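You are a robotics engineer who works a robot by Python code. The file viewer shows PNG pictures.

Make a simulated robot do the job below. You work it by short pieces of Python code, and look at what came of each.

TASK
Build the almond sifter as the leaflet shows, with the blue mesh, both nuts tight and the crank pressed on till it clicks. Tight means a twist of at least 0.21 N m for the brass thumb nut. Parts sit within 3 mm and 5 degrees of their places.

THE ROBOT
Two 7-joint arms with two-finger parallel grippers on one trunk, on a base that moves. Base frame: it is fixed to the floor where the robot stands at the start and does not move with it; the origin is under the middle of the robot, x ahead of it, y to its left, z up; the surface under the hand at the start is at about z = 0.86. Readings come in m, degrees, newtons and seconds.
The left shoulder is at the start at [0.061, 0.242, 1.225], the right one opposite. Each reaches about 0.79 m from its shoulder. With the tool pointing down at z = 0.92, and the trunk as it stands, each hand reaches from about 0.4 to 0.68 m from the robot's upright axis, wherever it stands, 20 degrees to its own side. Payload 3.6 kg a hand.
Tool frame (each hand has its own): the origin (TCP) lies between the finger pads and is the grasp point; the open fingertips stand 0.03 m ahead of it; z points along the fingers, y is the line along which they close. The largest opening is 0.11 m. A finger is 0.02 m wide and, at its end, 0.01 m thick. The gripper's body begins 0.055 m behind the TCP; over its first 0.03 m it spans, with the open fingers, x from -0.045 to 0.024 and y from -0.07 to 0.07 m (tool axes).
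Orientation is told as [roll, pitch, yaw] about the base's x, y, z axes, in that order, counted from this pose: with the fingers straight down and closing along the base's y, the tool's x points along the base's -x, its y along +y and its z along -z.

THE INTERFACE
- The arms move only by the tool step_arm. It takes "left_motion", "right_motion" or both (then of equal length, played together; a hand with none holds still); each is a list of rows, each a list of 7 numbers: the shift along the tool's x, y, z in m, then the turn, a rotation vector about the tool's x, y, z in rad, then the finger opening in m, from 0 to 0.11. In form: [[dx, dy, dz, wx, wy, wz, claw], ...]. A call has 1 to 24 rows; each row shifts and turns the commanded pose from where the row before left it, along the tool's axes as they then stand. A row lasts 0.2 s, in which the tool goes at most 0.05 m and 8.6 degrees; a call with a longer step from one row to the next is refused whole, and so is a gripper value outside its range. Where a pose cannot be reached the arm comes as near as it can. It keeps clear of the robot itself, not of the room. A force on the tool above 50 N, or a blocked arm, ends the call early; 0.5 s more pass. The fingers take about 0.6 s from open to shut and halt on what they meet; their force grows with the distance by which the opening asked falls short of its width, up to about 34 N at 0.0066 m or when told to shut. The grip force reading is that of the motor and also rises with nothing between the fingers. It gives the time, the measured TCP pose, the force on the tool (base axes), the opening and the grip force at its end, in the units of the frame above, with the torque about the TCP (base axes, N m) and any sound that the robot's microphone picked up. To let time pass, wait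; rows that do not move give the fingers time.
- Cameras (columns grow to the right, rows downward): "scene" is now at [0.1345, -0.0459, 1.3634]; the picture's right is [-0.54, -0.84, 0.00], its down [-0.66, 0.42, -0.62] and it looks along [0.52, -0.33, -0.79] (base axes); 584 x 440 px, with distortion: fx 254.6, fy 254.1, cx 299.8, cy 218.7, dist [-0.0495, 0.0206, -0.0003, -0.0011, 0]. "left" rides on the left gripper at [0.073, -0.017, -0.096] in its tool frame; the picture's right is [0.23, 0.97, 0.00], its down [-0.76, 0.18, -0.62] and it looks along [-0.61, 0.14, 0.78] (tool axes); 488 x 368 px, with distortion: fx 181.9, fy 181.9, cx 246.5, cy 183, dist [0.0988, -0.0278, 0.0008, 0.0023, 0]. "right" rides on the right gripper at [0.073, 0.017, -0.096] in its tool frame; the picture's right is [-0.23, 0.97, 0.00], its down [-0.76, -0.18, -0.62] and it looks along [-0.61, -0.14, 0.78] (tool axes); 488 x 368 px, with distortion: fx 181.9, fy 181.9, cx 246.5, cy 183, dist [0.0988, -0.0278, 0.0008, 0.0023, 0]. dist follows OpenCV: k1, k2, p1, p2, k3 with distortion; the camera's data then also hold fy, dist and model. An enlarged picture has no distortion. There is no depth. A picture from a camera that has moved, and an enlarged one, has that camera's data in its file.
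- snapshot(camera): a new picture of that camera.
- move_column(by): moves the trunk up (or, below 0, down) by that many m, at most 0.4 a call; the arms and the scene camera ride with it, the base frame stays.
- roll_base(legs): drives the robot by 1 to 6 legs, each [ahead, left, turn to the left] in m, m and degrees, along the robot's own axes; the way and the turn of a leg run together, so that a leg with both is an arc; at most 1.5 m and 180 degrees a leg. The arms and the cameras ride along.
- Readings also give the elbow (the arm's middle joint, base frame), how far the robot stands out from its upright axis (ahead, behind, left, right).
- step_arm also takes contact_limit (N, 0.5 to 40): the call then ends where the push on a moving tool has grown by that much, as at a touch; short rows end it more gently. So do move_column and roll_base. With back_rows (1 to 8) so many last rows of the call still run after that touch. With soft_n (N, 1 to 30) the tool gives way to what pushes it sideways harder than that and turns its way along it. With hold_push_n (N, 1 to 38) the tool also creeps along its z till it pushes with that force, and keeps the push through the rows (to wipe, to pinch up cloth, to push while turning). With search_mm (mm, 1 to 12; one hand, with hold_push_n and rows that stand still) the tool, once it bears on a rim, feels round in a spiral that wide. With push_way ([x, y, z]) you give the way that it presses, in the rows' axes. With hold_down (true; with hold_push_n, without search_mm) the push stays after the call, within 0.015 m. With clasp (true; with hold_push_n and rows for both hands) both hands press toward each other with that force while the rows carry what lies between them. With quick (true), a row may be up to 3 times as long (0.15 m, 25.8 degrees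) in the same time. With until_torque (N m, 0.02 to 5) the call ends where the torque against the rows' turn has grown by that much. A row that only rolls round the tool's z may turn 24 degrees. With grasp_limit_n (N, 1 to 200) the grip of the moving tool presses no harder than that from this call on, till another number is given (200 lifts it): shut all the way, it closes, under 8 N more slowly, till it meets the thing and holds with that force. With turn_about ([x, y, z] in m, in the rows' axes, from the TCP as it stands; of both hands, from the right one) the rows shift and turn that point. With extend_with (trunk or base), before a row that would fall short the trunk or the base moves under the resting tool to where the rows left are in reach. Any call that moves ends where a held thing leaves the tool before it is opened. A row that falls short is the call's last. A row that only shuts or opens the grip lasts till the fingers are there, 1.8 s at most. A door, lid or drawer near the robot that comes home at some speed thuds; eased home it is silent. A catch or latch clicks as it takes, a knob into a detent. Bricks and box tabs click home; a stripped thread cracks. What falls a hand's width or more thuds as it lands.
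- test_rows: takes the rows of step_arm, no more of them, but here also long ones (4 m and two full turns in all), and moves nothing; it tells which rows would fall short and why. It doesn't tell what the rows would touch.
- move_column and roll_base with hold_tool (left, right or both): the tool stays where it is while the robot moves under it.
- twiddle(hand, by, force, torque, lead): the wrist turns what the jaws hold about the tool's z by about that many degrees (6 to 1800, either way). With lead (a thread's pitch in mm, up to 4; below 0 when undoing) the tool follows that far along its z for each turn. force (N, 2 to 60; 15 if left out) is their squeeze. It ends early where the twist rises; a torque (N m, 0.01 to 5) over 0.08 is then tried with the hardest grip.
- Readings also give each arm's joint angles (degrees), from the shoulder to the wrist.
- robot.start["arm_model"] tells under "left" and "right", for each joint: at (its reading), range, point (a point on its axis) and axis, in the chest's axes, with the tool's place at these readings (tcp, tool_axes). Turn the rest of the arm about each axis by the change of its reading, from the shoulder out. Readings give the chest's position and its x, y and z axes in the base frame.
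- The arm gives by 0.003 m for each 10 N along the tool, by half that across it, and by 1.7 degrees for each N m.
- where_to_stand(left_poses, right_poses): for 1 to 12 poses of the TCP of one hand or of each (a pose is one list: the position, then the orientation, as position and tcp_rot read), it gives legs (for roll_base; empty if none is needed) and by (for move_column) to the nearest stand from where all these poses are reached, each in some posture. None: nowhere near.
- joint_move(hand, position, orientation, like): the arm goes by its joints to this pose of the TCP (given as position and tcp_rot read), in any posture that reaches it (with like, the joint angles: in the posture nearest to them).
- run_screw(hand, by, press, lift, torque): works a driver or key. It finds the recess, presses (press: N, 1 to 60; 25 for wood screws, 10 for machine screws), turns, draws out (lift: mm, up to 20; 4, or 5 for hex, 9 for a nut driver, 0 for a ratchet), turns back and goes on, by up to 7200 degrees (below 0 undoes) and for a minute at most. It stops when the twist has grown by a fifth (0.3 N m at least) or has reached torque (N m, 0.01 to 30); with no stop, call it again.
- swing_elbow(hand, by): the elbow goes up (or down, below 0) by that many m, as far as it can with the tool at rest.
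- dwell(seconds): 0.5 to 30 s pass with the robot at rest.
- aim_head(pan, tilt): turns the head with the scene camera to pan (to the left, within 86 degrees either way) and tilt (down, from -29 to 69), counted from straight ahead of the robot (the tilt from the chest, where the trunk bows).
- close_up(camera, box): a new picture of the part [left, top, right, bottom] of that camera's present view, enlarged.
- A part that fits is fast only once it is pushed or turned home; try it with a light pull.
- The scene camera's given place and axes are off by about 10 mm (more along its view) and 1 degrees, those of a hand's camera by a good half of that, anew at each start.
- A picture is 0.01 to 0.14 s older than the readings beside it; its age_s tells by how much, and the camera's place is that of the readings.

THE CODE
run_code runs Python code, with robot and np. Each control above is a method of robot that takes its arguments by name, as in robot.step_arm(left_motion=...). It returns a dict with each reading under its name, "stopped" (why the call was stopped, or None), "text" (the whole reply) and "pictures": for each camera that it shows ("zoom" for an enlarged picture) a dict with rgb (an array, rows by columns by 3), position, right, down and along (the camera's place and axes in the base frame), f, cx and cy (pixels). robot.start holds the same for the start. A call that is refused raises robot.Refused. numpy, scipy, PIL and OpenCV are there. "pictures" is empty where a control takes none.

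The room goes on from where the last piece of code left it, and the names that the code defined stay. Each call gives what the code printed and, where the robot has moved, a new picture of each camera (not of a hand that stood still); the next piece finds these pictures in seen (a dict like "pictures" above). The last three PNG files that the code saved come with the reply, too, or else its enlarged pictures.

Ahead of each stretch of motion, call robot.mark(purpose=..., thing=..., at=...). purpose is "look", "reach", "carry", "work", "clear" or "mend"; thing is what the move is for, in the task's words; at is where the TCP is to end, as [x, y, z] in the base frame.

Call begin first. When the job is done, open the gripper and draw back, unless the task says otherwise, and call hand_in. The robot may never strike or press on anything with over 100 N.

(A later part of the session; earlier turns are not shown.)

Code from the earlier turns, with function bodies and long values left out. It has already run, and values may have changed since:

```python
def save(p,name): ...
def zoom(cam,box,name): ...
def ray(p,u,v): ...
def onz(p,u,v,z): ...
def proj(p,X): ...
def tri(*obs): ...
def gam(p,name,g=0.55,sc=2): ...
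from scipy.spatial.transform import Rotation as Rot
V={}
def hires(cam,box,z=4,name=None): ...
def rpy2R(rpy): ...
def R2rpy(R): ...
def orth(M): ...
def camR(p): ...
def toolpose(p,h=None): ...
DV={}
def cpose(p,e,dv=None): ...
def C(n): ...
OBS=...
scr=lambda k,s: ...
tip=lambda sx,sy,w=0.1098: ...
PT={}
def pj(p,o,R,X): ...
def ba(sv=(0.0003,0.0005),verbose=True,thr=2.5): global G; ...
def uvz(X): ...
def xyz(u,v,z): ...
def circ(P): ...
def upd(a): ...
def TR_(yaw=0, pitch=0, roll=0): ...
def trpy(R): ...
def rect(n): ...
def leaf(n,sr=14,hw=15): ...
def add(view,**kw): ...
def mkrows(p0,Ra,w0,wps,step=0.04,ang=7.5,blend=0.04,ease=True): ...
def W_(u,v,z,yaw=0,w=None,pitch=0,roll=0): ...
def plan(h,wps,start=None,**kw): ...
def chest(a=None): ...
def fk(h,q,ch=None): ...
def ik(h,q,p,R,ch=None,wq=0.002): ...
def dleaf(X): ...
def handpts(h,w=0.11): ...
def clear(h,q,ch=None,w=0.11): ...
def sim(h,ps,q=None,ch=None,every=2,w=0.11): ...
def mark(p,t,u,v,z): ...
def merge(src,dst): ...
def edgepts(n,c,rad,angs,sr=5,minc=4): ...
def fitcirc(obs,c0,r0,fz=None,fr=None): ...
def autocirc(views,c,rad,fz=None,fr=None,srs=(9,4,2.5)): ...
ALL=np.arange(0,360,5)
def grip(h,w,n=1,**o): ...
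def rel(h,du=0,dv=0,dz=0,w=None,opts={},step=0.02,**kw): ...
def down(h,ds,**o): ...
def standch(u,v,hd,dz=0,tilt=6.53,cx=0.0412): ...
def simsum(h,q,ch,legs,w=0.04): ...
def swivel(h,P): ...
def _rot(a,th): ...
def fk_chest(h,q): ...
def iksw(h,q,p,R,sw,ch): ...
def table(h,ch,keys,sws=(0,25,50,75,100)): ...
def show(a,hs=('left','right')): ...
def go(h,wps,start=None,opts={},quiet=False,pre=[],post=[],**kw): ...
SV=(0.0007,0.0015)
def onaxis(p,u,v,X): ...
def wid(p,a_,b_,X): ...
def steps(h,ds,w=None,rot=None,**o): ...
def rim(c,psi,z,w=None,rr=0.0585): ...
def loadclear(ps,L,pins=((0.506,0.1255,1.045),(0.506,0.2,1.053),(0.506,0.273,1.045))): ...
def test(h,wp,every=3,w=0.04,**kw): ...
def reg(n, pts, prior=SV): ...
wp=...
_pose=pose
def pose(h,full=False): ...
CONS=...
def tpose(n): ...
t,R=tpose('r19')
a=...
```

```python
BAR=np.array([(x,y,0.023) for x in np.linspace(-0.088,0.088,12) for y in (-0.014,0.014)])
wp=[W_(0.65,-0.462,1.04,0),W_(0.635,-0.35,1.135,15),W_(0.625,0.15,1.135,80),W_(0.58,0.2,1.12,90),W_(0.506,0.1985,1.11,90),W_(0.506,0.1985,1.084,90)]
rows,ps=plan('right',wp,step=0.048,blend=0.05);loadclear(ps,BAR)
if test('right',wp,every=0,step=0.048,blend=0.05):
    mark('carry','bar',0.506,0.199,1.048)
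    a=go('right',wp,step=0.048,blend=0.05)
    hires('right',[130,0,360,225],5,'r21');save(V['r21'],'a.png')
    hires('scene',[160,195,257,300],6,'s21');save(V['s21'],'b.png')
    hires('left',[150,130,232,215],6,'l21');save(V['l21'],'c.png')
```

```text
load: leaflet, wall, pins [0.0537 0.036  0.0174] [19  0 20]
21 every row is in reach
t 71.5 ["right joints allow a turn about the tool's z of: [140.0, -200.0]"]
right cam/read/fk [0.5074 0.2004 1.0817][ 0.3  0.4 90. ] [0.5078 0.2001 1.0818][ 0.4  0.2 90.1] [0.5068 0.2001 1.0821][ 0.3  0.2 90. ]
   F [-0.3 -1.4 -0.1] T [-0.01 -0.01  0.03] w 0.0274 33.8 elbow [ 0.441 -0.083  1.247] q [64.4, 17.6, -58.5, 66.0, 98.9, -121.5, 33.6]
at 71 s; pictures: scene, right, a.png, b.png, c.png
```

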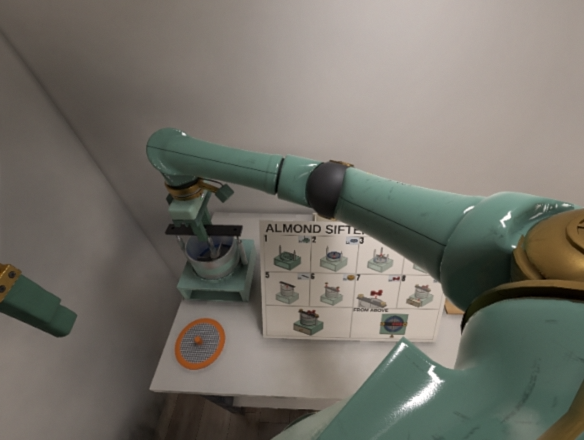

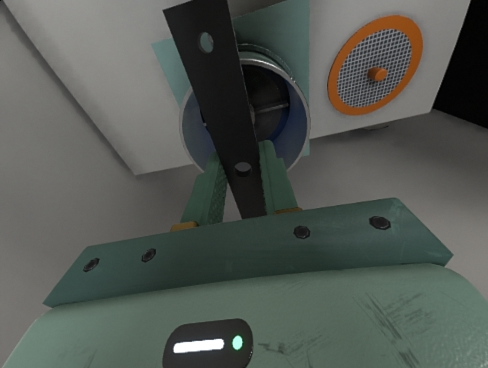

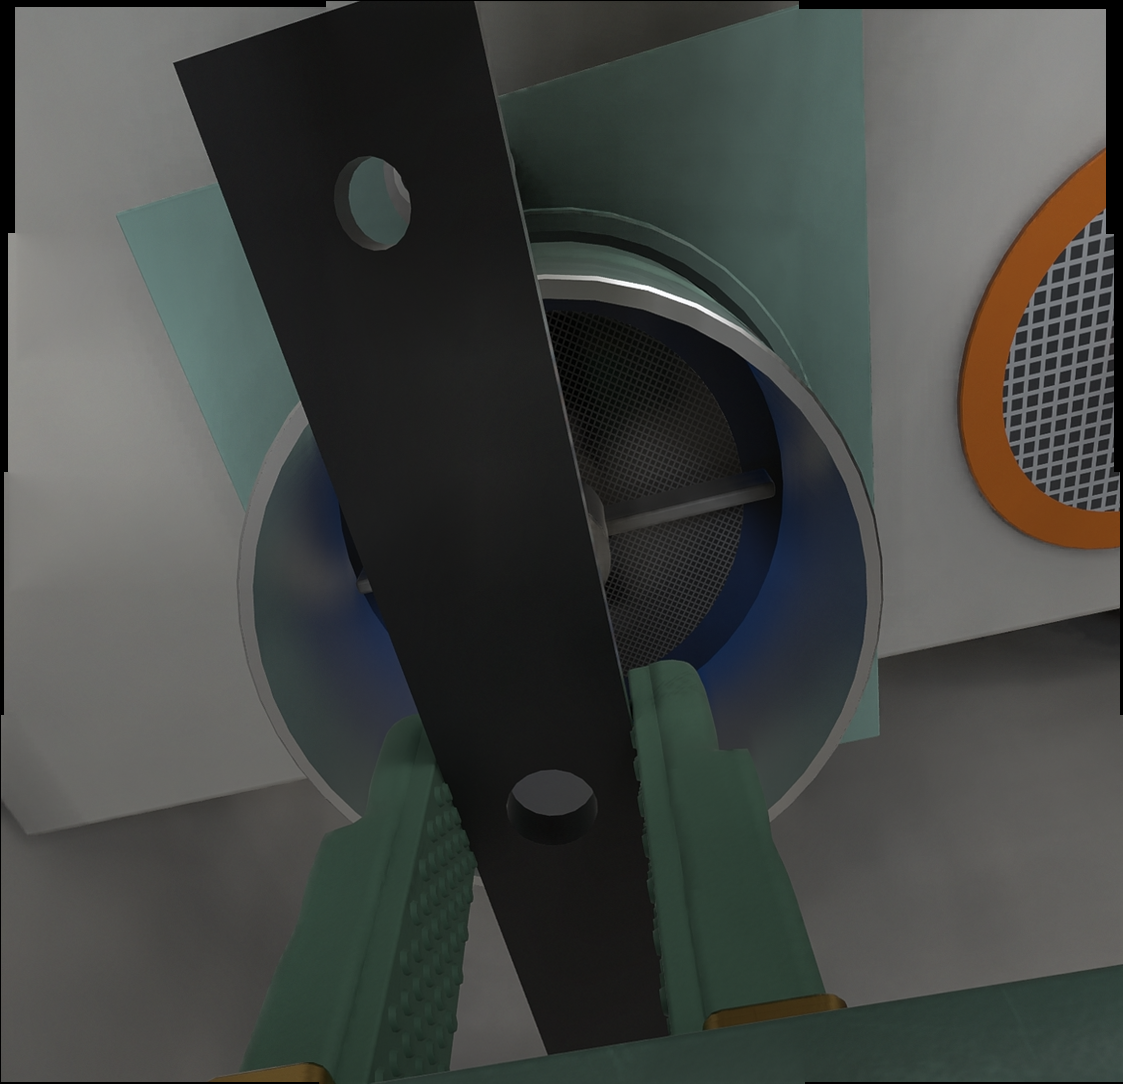

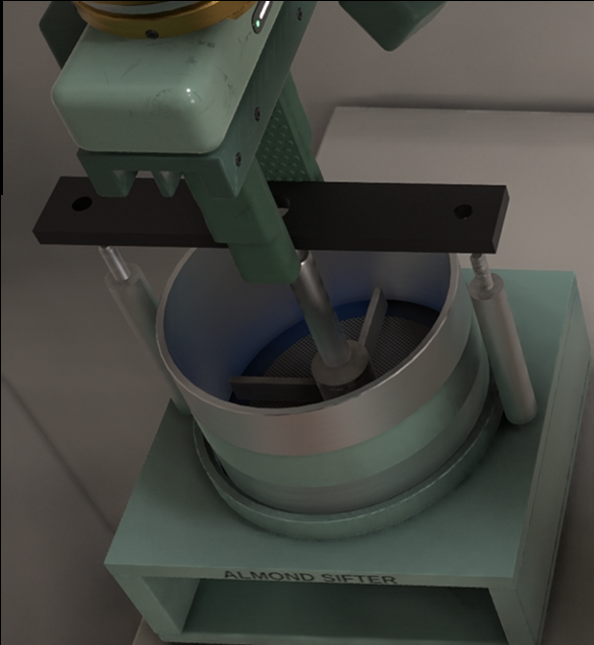

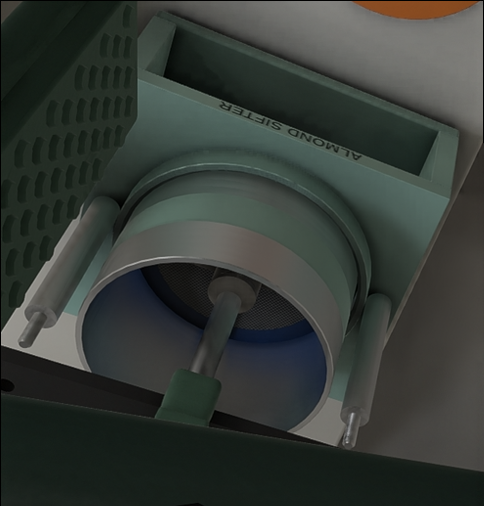

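```python
add('r21',hTBR=(116,216),hTFL=(879,736),h0=(373,204),hc=(173,63))
add('s21',hTFL=(105,562),hTBR=(575,271),h0=(463.5,211),hc=(505,185),postR=(486,285),postL=(122,276))
OBS['hTFR'].pop('s11')
ba(SV,verbose=False);print(DV['r21'],DV['s21'])
z=PT['h0'][2];print('h0',uvz(PT['h0']),'hc',uvz(PT['hc']),'h1',uvz(onz(C('r21'),552,808,z+0.0004)),'h2',uvz(onz(C('s21'),82,204,z+0.0008)))
t,R=tpose('r21');print(uvz(t),trpy(R))
print('studs',uvz(PT['studR']),uvz(PT['shaft']),uvz(PT['studL']))
reg('s19',dict(hTFL=(43,500),hTBR=(513,209),studL=(44,184),studR=(415,194),shaft=(223,173)));reg('l19',dict(hTFL=(450,199),studL=(349,445),studR=(25,344),shaft=(188,411)))
c,rad=autocirc({'s19':ALL,'l19':ALL},xyz(0.5057,0.1992,1.0175),0.0566,srs=(3,2))
c,rad=autocirc({'r21':ALL},c,0.0566,fz=c[2],srs=(5,3,2))
```

```text
[-0.0002 -0.0006  0.0002 -0.0009 -0.0002  0.0004] [-0.0001 -0.0001 -0.0002 -0.0001  0.0004 -0.0002]
h0 [0.5073 0.127  1.0682] hc [0.5212 0.1131 1.0685] h1 [0.5072 0.2002 1.0686] h2 [0.5057 0.2737 1.069 ]
[0.5074 0.1997 1.0818] [ 0.2693  0.4105 90.0431]
studs [0.5056 0.1256 1.0439] [0.5067 0.1992 1.0534] [0.5058 0.2733 1.0442]
s19 [ 0.05 -0.11 -0.  ] [0.01 0.03 0.  ] [-0.3  0.6 -0.6  0.5  0.4  0.3 -0.3 -0.2  0.8 -1.1]
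l19 [-0.37 -0.09 -0.41] [ 0.    0.07 -0.02] [-0.1  0.1  0.4 -0.7  0.4 -0.4 -0.7  0.5]
circle [0.5049 0.199  1.0196] 0.05652 0.09 132
circle [0.5056 0.1983 1.0196] 0.05632 0.02 45
at 71 s; pictures: none, as the robot has not moved
```

```python
a=steps('right',[(-0.0012,-0.0012,-0.005),0.005,0.0035],contact_limit=4)
hires('right',[130,0,360,225],5,'r22');gam(V['r22'],'a.png',0.7,1)
hires('scene',[160,195,257,300],6,'s22');gam(V['s22'],'b.png',0.7,2)
hires('left',[150,130,232,215],6,'l22');gam(V['l22'],'c.png',0.7,2)
```

```text
t 72.6 ["right joints allow a turn about the tool's z of: [140.0, -200.0]"]
right cam/read/fk [0.5052 0.1995 1.0675][ 0.4  0.3 89.9] [0.5063 0.1993 1.0688][ 0.3  0.2 90. ] [0.504  0.1988 1.069 ][ 0.2  0.2 89.9]
   F [ 0.6 -0.  -0.3] T [-0.    0.01  0.04] w 0.0274 34.1 elbow [ 0.443 -0.082  1.243] q [63.0, 17.5, -58.6, 65.9, 96.9, -119.6, 32.5]
at 73 s; pictures: scene, right, a.png, b.png, c.png
```

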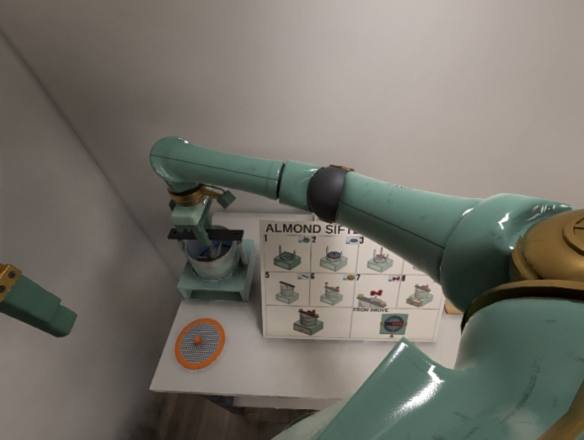

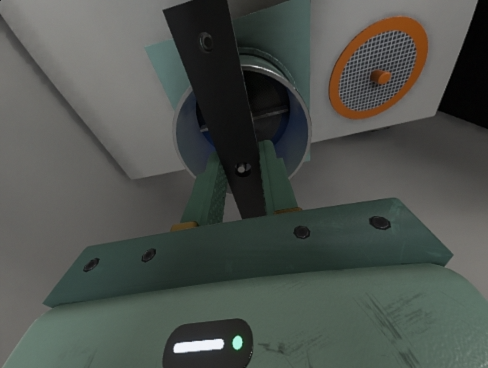

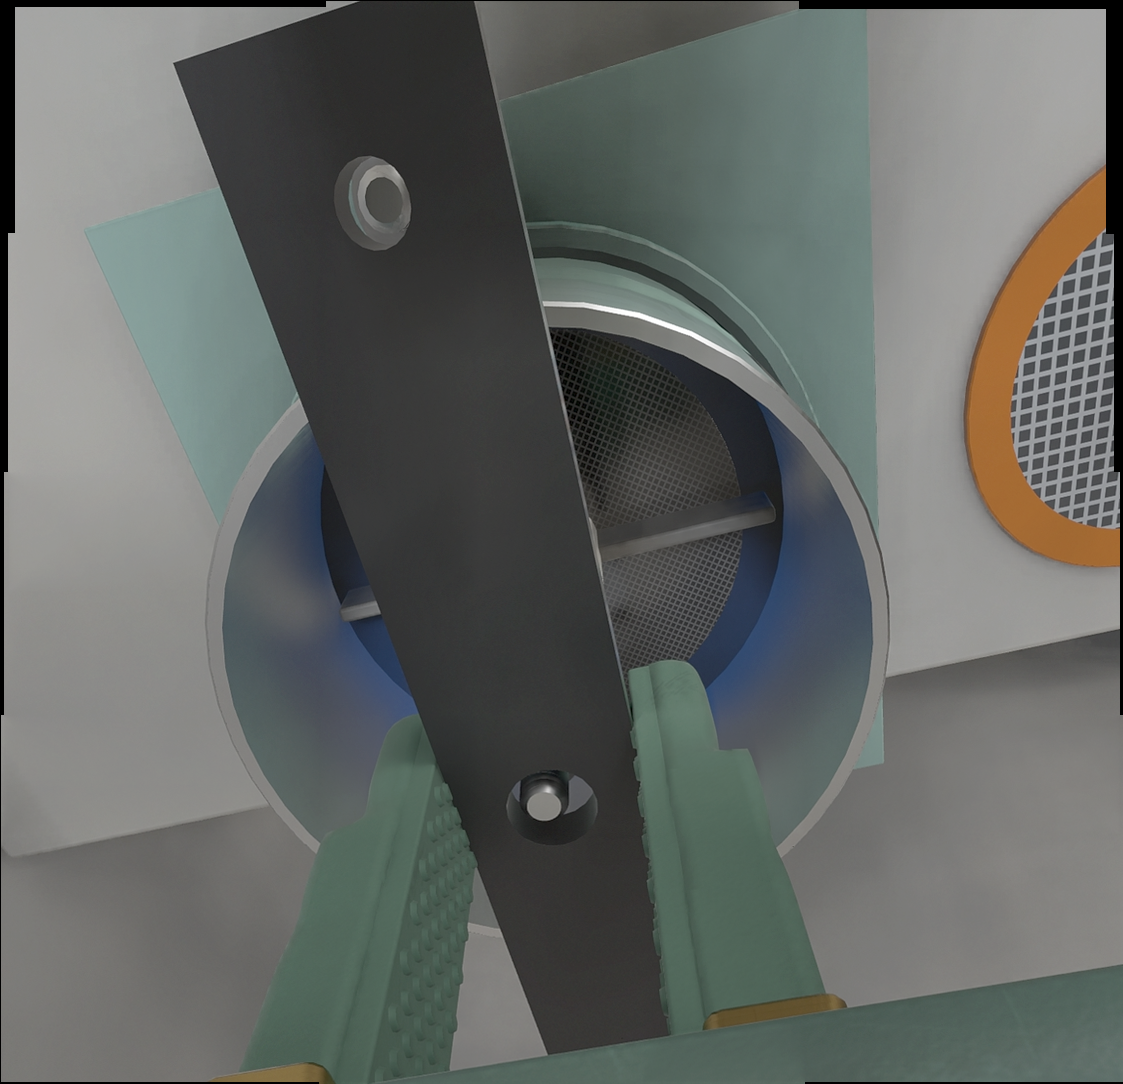

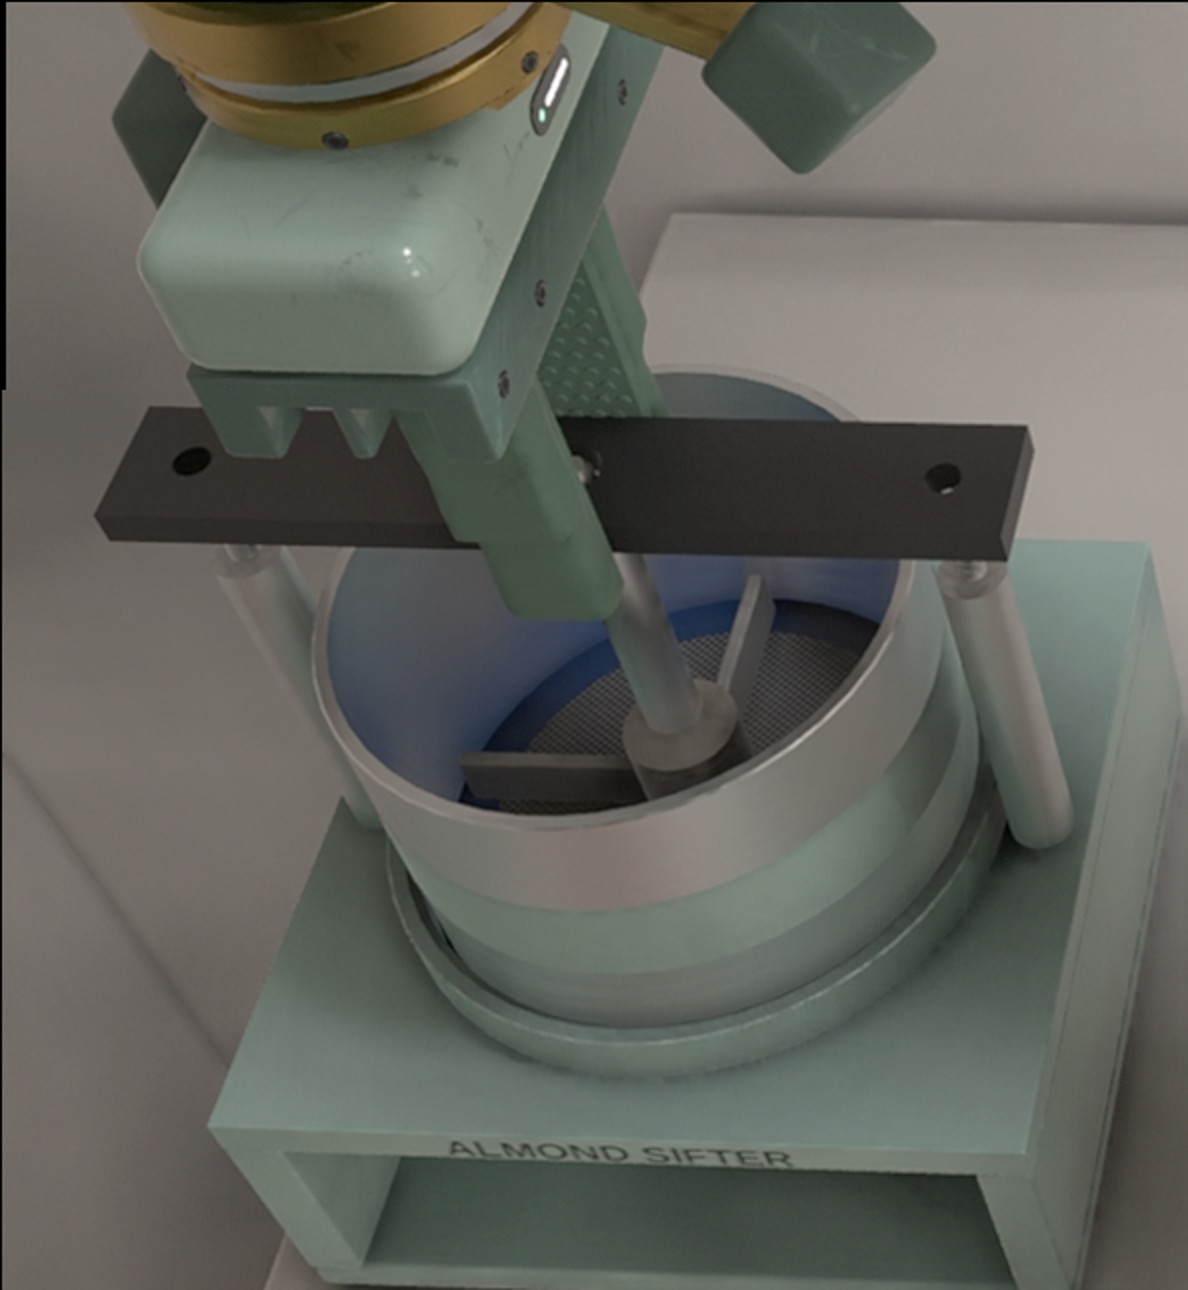

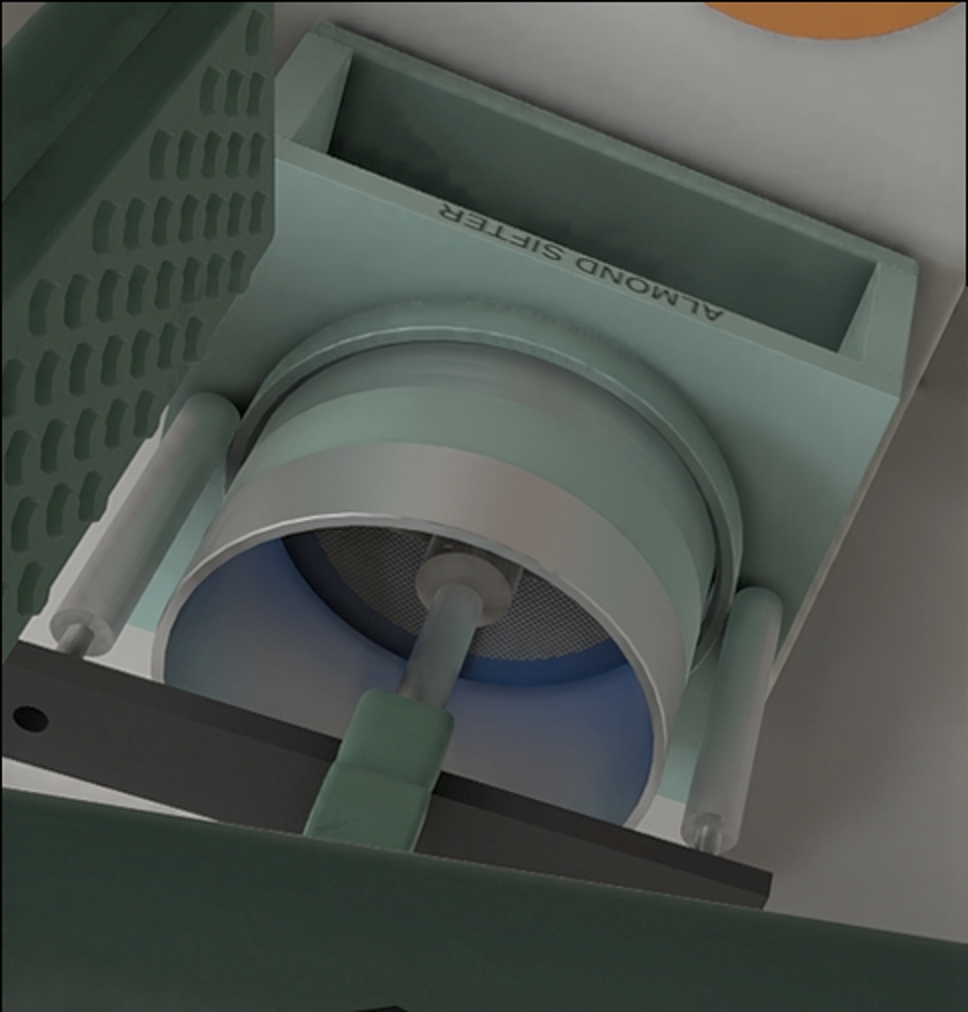

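```python
reg('r22',dict(hTBR=(85,231),hTFL=(885,763),studR=(383,201),shaft=(544,806)))
r=C('r22');t,R=tpose('r22');zb=t[2]-0.0136;print(uvz(t))
print('h0',uvz(onz(r,373,204,zb)),'stud',uvz(onz(r,383,201,1.044)));print('h1',uvz(onz(r,552,808,zb+0.0004)),'shaft',uvz(onz(r,544,806,1.0534)))
reg('s22',dict(hTFL=(104.5,562),hTBR=(574,271)));s=C('s22');print(uvz(onz(s,471,239,zb)),uvz(onz(s,95.5,230.5,zb+0.0008)))
```

```text
r22 [-0.16 -0.92  0.74] [-0.09 -0.03 -0.02] [-1.3 -0.   0.9 -0.2  1.   0.1 -0.9 -0.1]
[0.5054 0.1984 1.0682]
h0 [0.5051 0.1257 1.0546] stud [0.5057 0.1256 1.044 ]
h1 [0.5052 0.1989 1.055 ] shaft [0.5066 0.1993 1.0534]
s22 [-0.08 -0.1   0.02] [-0.01  0.01 -0.01] [-0.2  0.1  0.3 -0. ]
[0.5051 0.1258 1.0546] [0.5041 0.2728 1.0554]
at 73 s; pictures: none, as the robot has not moved
```

```python
a=steps('right',[(0.0008,0.0001,-0.002),0.002,0.002,0.002,0.003,0.004,0.004,0.0015,0.001,0.001,0.001,0.001],contact_limit=5)
hires('right',[130,0,360,225],5,'r23');gam(V['r23'],'a.png',0.7,1)
hires('scene',[160,195,257,300],6,'s23');gam(V['s23'],'b.png',0.7,2)
hires('left',[150,130,232,215],6,'l23');gam(V['l23'],'c.png',0.7,2)
```

```text
t 75.6 ["right joints allow a turn about the tool's z of: [140.0, -200.0]", "stopped in row 12 (right hand): the force on the tool changed by as much as was asked; the commanded pose now lies on the row's line, as far along as the tool got"]
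right cam/read/fk [0.5067 0.1995 1.0469][ 0.3 -0.  89.9] [0.5075 0.1987 1.0458][ 0.3 -0.1 89.9] [0.5059 0.1987 1.0478][ 0.3 -0.  89.9]
   F [-1.3 -0.7  1.3] T [ 0.16  0.   -0.03] w 0.0274 33.8 elbow [ 0.435 -0.082  1.236] q [61.2, 16.7, -58.5, 63.4, 93.1, -115.5, 28.7]
at 76 s; pictures: scene, right, a.png, b.png, c.png
```

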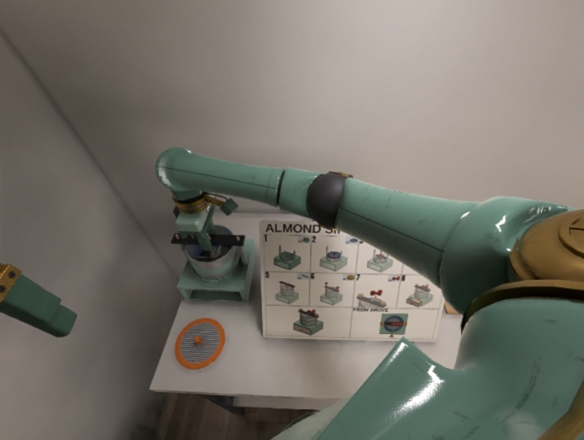

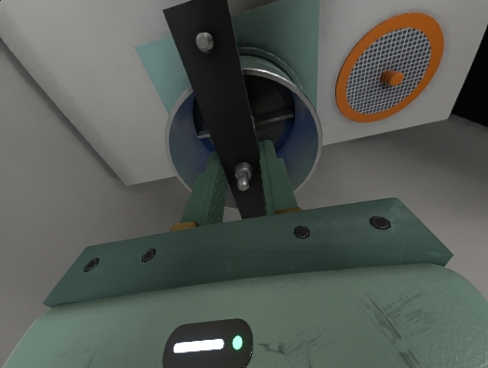

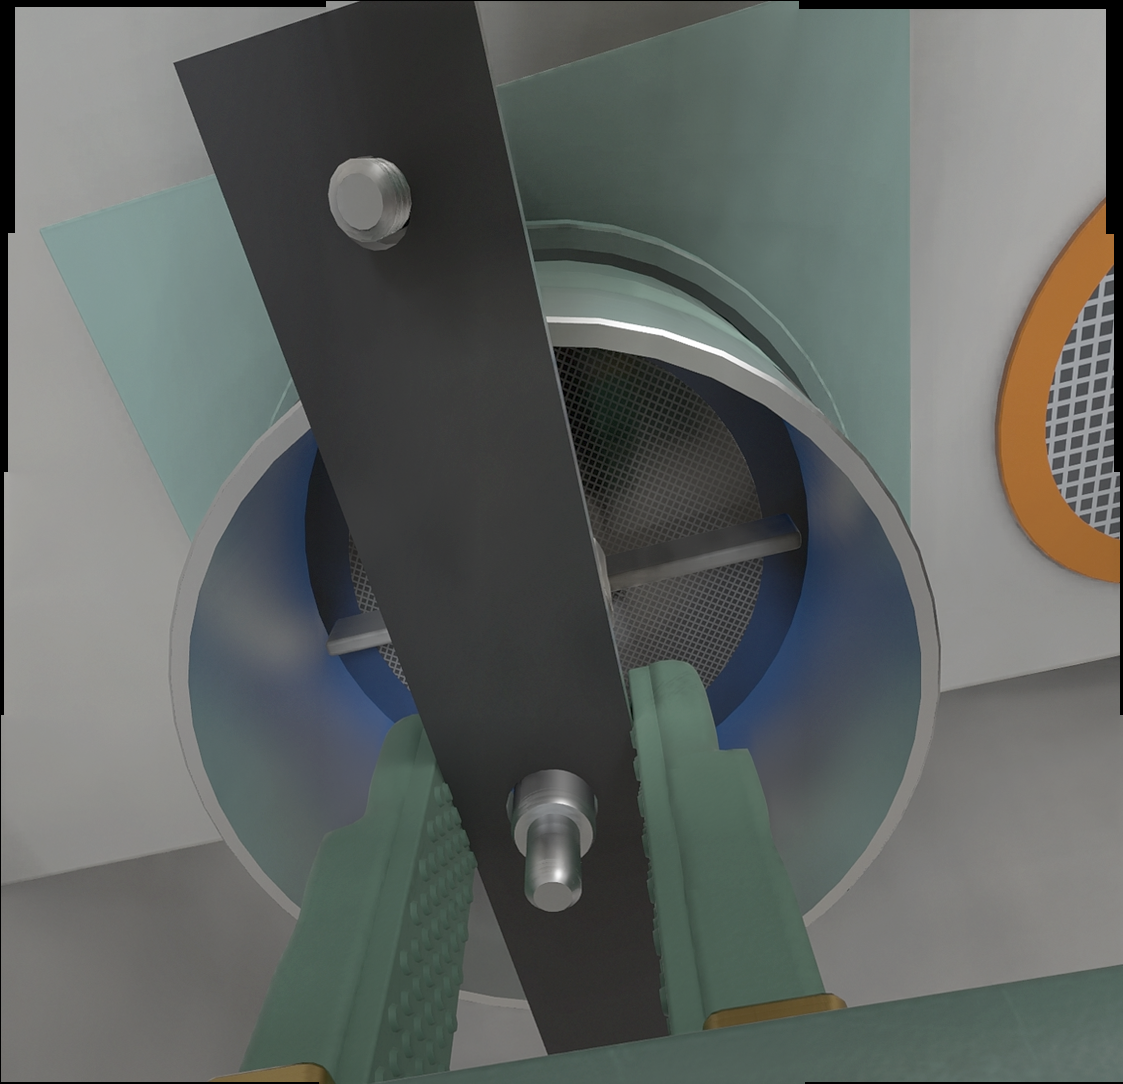

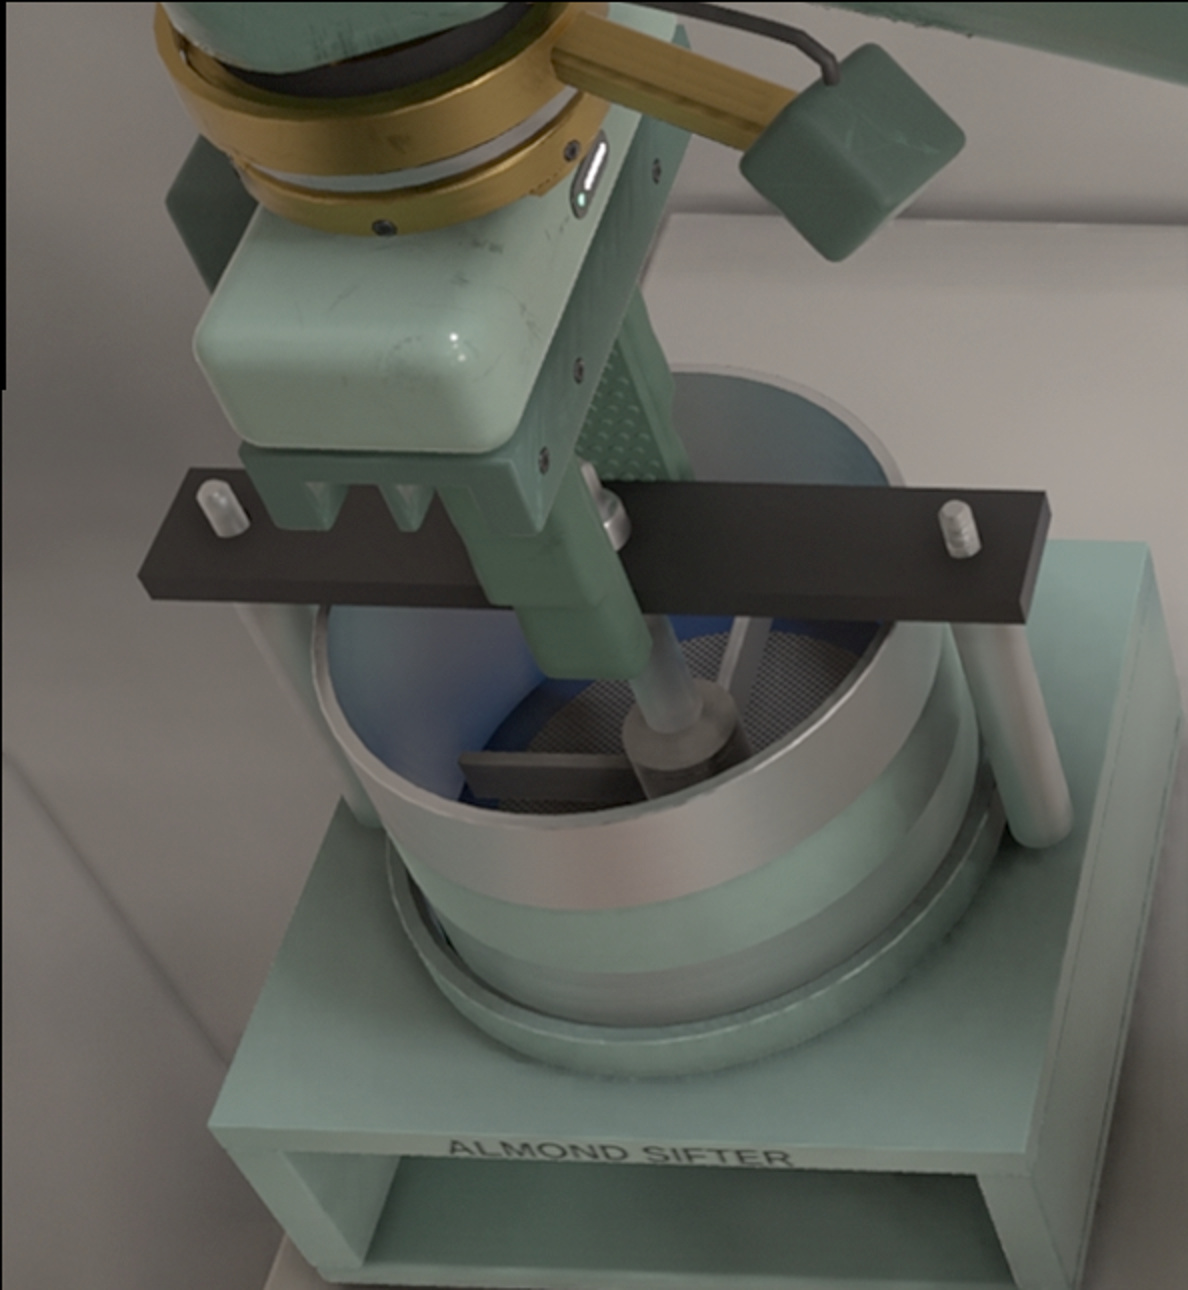

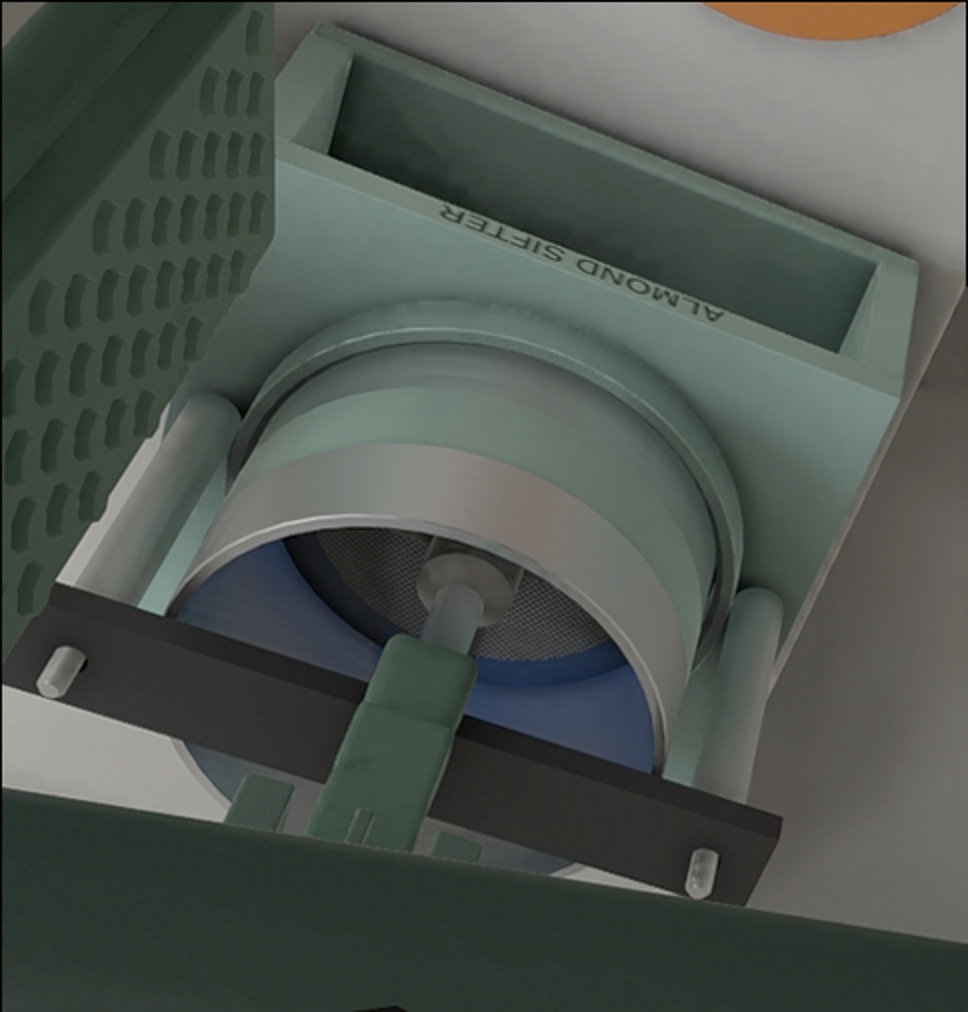

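```python
def tool_on_plane(n,uv,axis,val):
    t,R=tpose(n);o,d=ray(C(n),*uv);o=R.T@(o-t);d=R.T@d;return o+d*(val-o[axis])/d[axis]
print('body',tool_on_plane('r0',(1357,758),0,0.0235),tool_on_plane('r0',(1548,965),0,0.0235),tool_on_plane('r0',(180,942),0,0.0235),tool_on_plane('r0',(30,1143),0,0.0235))
DV['r13b']=DV['r13']
for n in ('nutL','nutR'):
    c,rad=autocirc({'r13b':ALL,'r0':ALL},PT[n],0.015,srs=(4,3,2));autocirc({'r13b':ALL},PT[n],0.0035,fz=c[2])
r=C('r13b');print('nut bottom',uvz(onaxis(r,290,230,PT['nutL']-0.015*(lambda d:d/np.linalg.norm(d))((PT['nutL']-r['position'])*[1,1,0]))),'TL',uvz(PT['TL']),'TR',uvz(PT['TR']))
def over(u,v,z,psi): return [W_(u,v,1.16,psi),W_(u,v,z,psi)]
wp=[W_(0.5065,0.199,1.13,88),W_(0.56,0.11,1.19,75),W_(0.58,-0.2,1.195,60),W_(0.54,-0.46,1.18,55),W_(0.462,-0.452,1.06,55),W_(0.4593,-0.441,0.945,55)]
back=[W_(0.4593,-0.4388,0.90,55),W_(0.462,-0.452,1.04,55),W_(0.56,-0.46,1.15,55),W_(0.61,-0.3,1.17,55),W_(0.59,0.15,1.16,55),W_(0.5058,0.2733,1.13,60),W_(0.5058,0.2733,1.065,60)]
test('right',wp+back,step=0.048,blend=0.06,w=0.05,every=2)
save(V['r14b'],'a.png')
```

```text
body [ 0.0235  0.0545 -0.0552] [ 0.0235  0.0547 -0.0733] [ 0.0235 -0.0541 -0.0551] [ 0.0235 -0.0543 -0.0734]
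circle [ 0.4599 -0.4394  0.8794] 0.01359 0.03 117
circle [ 0.4603 -0.4391  0.8794] 0.00339 0.0 72
circle [ 0.4487 -0.5025  0.8813] 0.01356 0.06 144
circle [ 0.4487 -0.5025  0.8813] 0.00334 0.0 72
nut bottom [ 0.4456 -0.4316  0.87  ] TL [0.4862 0.0615 1.1246] TR [ 0.4875 -0.3575  1.1237]
0 [0.507 0.199 1.071] 0.0 [  63.   18.  -59.   65.   97. -119.   32.] elb [ 0.44 -0.08  1.24] {'up': 0.075, 'fore': 0.081, 'wr': 0.099, 'hand': 0.052, 'wall': 0.197}
2 [0.523 0.172 1.148] 0.0 [  71.   25.  -61.   74.  112. -129.   47.] elb [ 0.47 -0.11  1.29] {'up': 0.108, 'fore': 0.115, 'wr': 0.127, 'hand': 0.103, 'wall': 0.178}
4 [0.557 0.095 1.186] 0.0 [  74.   40.  -62.   85.  123. -132.   57.] elb [ 0.5  -0.18  1.31] {'up': 0.133, 'fore': 0.14, 'wr': 0.139, 'hand': 0.055, 'wall': 0.138}
6 [0.567 0.002 1.192] 0.0 [  70.   56.  -60.   99.  127. -130.   58.] elb [ 0.49 -0.27  1.32] {'up': 0.142, 'fore': 0.149, 'wr': 0.145, 'hand': 0.056, 'wall': 0.127}
8 [ 0.573 -0.094  1.193] 0.0 [  64.   74.  -56.  108.  128. -123.   52.] elb [ 0.47 -0.36  1.34] {'up': 0.163, 'fore': 0.17, 'wr': 0.149, 'hand': 0.062, 'wall': 0.119}
10 [ 0.577 -0.19   1.194] 0.0 [  60.   92.  -58.  111.  127. -110.   38.] elb [ 0.42 -0.43  1.38] {'up': 0.223, 'fore': 0.212, 'wr': 0.152, 'hand': 0.066, 'wall': 0.115}
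12 [ 0.567 -0.284  1.19 ] 0.0 [ 63. 108. -68. 113. 126. -98.  20.] elb [ 0.36 -0.48  1.42] {'up': 0.285, 'fore': 0.219, 'wr': 0.144, 'hand': 0.056, 'wall': 0.125}
14 [ 0.552 -0.379  1.185] 0.0 [ 68. 120. -79. 109. 125. -92.   3.] elb [ 0.3  -0.51  1.44] {'up': 0.317, 'fore': 0.213, 'wr': 0.135, 'hand': 0.043, 'wall': 0.139}
16 [ 0.529 -0.45   1.161] 0.0 [ 73. 127. -89. 105. 123. -87.  -9.] elb [ 0.26 -0.52  1.43] {'up': 0.33, 'fore': 0.202, 'wr': 0.13, 'hand': 0.066, 'wall': 0.163}
18 [ 0.482 -0.454  1.088] 0.0 [  79.  131. -106.  112.  109.  -74.  -11.] elb [ 0.23 -0.53  1.41] {'up': 0.331, 'fore': 0.135, 'wr': 0.072, 'hand': 0.043, 'wall': 0.21}
20 [ 0.461 -0.446  0.998] 0.0 [  83.  124. -125.  108.   95.  -56.  -11.] elb [ 0.26 -0.52  1.38] {'up': 0.31, 'fore': 0.066, 'wr': 0.041, 'hand': 0.021, 'wall': 0.231}
22 [ 0.459 -0.44   0.911] 0.0 [  82.  106. -146.   97.   89.  -29.  -10.] elb [ 0.35 -0.49  1.36] {'up': 0.252, 'fore': 0.036, 'wr': 0.033, 'hand': 0.006, 'wall': 0.232}
24 [ 0.462 -0.448  0.993] 0.0 [  74.  120. -123.  107.   96.  -48.  -12.] elb [ 0.29 -0.52  1.4 ] {'up': 0.308, 'fore': 0.064, 'wr': 0.042, 'hand': 0.019, 'wall': 0.23}
26 [ 0.495 -0.455  1.076] 0.0 [  69.  126. -105.  108.  111.  -64.  -15.] elb [ 0.27 -0.52  1.43] {'up': 0.328, 'fore': 0.126, 'wr': 0.067, 'hand': 0.033, 'wall': 0.197}
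28 [ 0.553 -0.446  1.139] 0.0 [ 66. 122. -89. 100. 123. -79. -13.] elb [ 0.29 -0.51  1.44] {'up': 0.321, 'fore': 0.186, 'wr': 0.118, 'hand': 0.073, 'wall': 0.139}
30 [ 0.588 -0.372  1.161] 0.0 [ 62. 113. -77. 101. 124. -87.   2.] elb [ 0.34 -0.49  1.43] {'up': 0.299, 'fore': 0.2, 'wr': 0.129, 'hand': 0.064, 'wall': 0.104}
32 [ 0.607 -0.279  1.169] 0.0 [ 61. 101. -68. 103. 123. -97.  20.] elb [ 0.39 -0.46  1.4 ] {'up': 0.258, 'fore': 0.206, 'wr': 0.146, 'hand': 0.084, 'wall': 0.085}
34 [ 0.605 -0.184  1.167] 0.0 [  64.   87.  -65.  104.  122. -107.   38.] elb [ 0.43 -0.42  1.37] {'up': 0.204, 'fore': 0.194, 'wr': 0.143, 'hand': 0.082, 'wall': 0.087}
36 [ 0.601 -0.088  1.165] 0.0 [  70.   72.  -66.  100.  122. -115.   53.] elb [ 0.47 -0.35  1.34] {'up': 0.163, 'fore': 0.17, 'wr': 0.139, 'hand': 0.077, 'wall': 0.091}
38 [0.596 0.008 1.163] 0.0 [  75.   55.  -69.   90.  120. -118.   61.] elb [ 0.5  -0.26  1.33] {'up': 0.15, 'fore': 0.157, 'wr': 0.135, 'hand': 0.072, 'wall': 0.096}
40 [0.592 0.103 1.161] 0.0 [  78.   38.  -71.   74.  117. -119.   62.] elb [ 0.5  -0.17  1.32] {'up': 0.146, 'fore': 0.153, 'wr': 0.135, 'hand': 0.086, 'wall': 0.1}
42 [0.562 0.19  1.15 ] 0.0 [  80.   22.  -72.   58.  113. -117.   59.] elb [ 0.47 -0.08  1.32] {'up': 0.146, 'fore': 0.153, 'wr': 0.151, 'hand': 0.121, 'wall': 0.129}
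44 [0.512 0.264 1.127] 0.0 [  80.    6.  -74.   41.  107. -111.   53.] elb [ 0.42 -0.01  1.32] {'up': 0.155, 'fore': 0.154, 'wr': 0.182, 'hand': 0.146, 'wall': 0.179}
46 [0.506 0.273 1.065] 0.0 [  76.   -1.  -75.   28.  101. -100.   42.] elb [0.39 0.01 1.3 ] {'up': 0.148, 'fore': 0.128, 'wr': 0.167, 'hand': 0.13, 'wall': 0.186}
47 every row is in reach
at 76 s; pictures: scene, a.png
```

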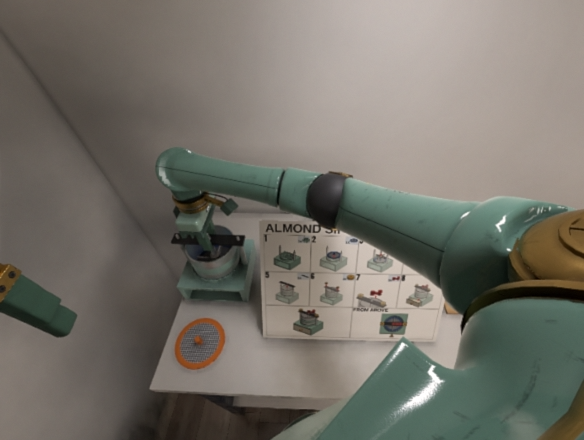

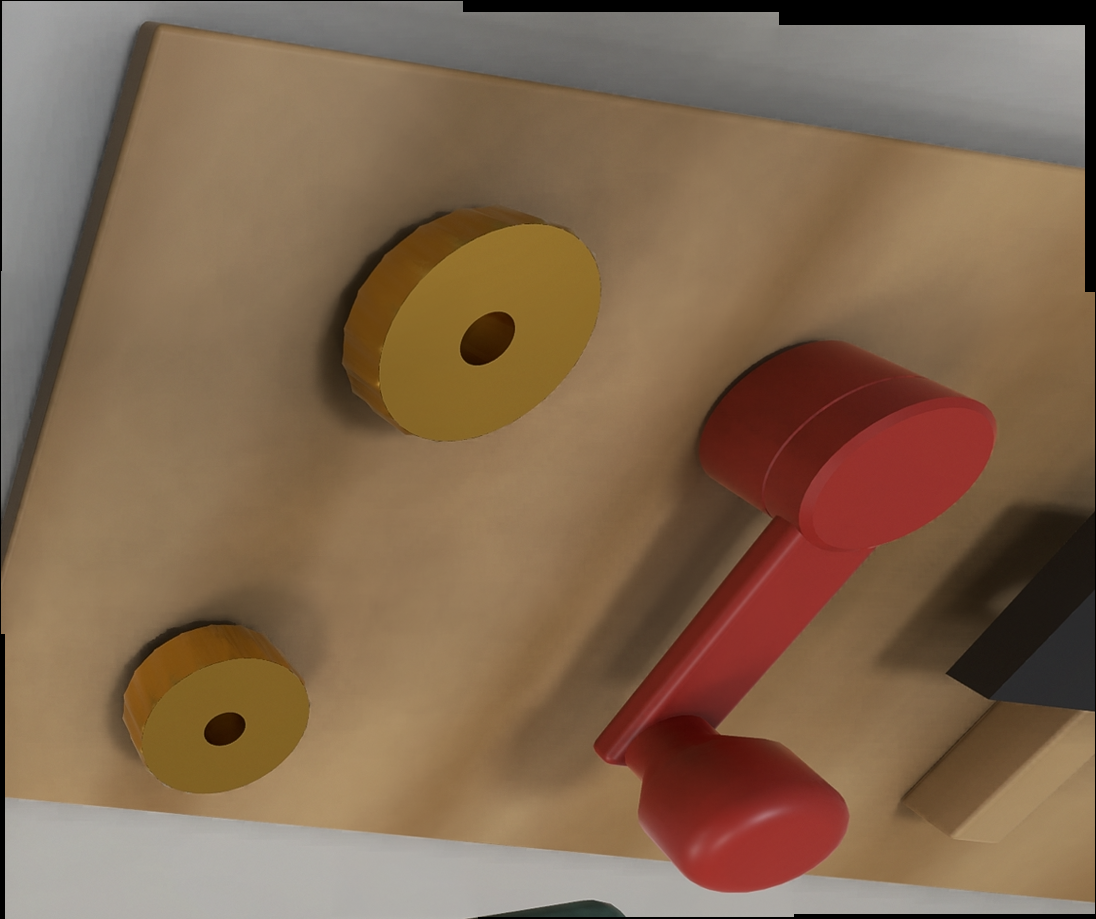

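```python
def handpts(h,w=0.11):
    sg=1 if h=='right' else -1;hw=max(0.056,w/2+0.016)
    pts=[(x,y,z) for x in (-0.025,0,0.025) for y in np.linspace(-hw,hw,8) for z in (-0.055,-0.08,-0.105)]
    pts+=[(-0.047,y,z) for y in (-0.025,0,0.025) for z in (-0.075,-0.11)]
    pts+=[(0.081+a_,sg*0.019+b_,-0.105+c_) for a_ in (-0.022,0.022) for b_ in (-0.018,0.018) for c_ in (-0.02,0.02)]
    pts+=[(x,y*(w/2+0.012),z) for x in (-0.01,0.01) for y in (-1,1) for z in (0.03,0,-0.03)]
    return np.array(pts)
mark('clear','bar',0.5065,0.199,1.12)
a=grip('right',0.043)
mark('reach','brass thumb nut',0.4593,-0.4388,0.90)
a=go('right',wp,step=0.049,blend=0.05)
hires('right',[130,0,360,225],5,'r24');save(V['r24'],'a.png')
hires('scene',[160,195,257,300],6,'s24');gam(V['s24'],'b.png',0.7,1)
hires('left',[150,130,232,215],6,'l24');gam(V['l24'],'c.png',0.7,1)
```

```text
t 81.9 ["right joints allow a turn about the tool's z of: [180.0, -160.0]"]
right cam/read/fk [ 0.4603 -0.4408  0.9466][-0.3  0.2 55.2] [ 0.4613 -0.4405  0.9455][-0.3  0.3 55.3] [ 0.459  -0.4419  0.9469][-0.4  0.1 55.3]
   F [0.1 0.  0.2] T [0. 0. 0.] w 0.0435 0.0 elbow [ 0.31  -0.512  1.373] q [83.1, 114.7, -136.9, 102.3, 89.1, -41.7, -9.3]
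at 82 s; pictures: scene, right, a.png, b.png, c.png
```

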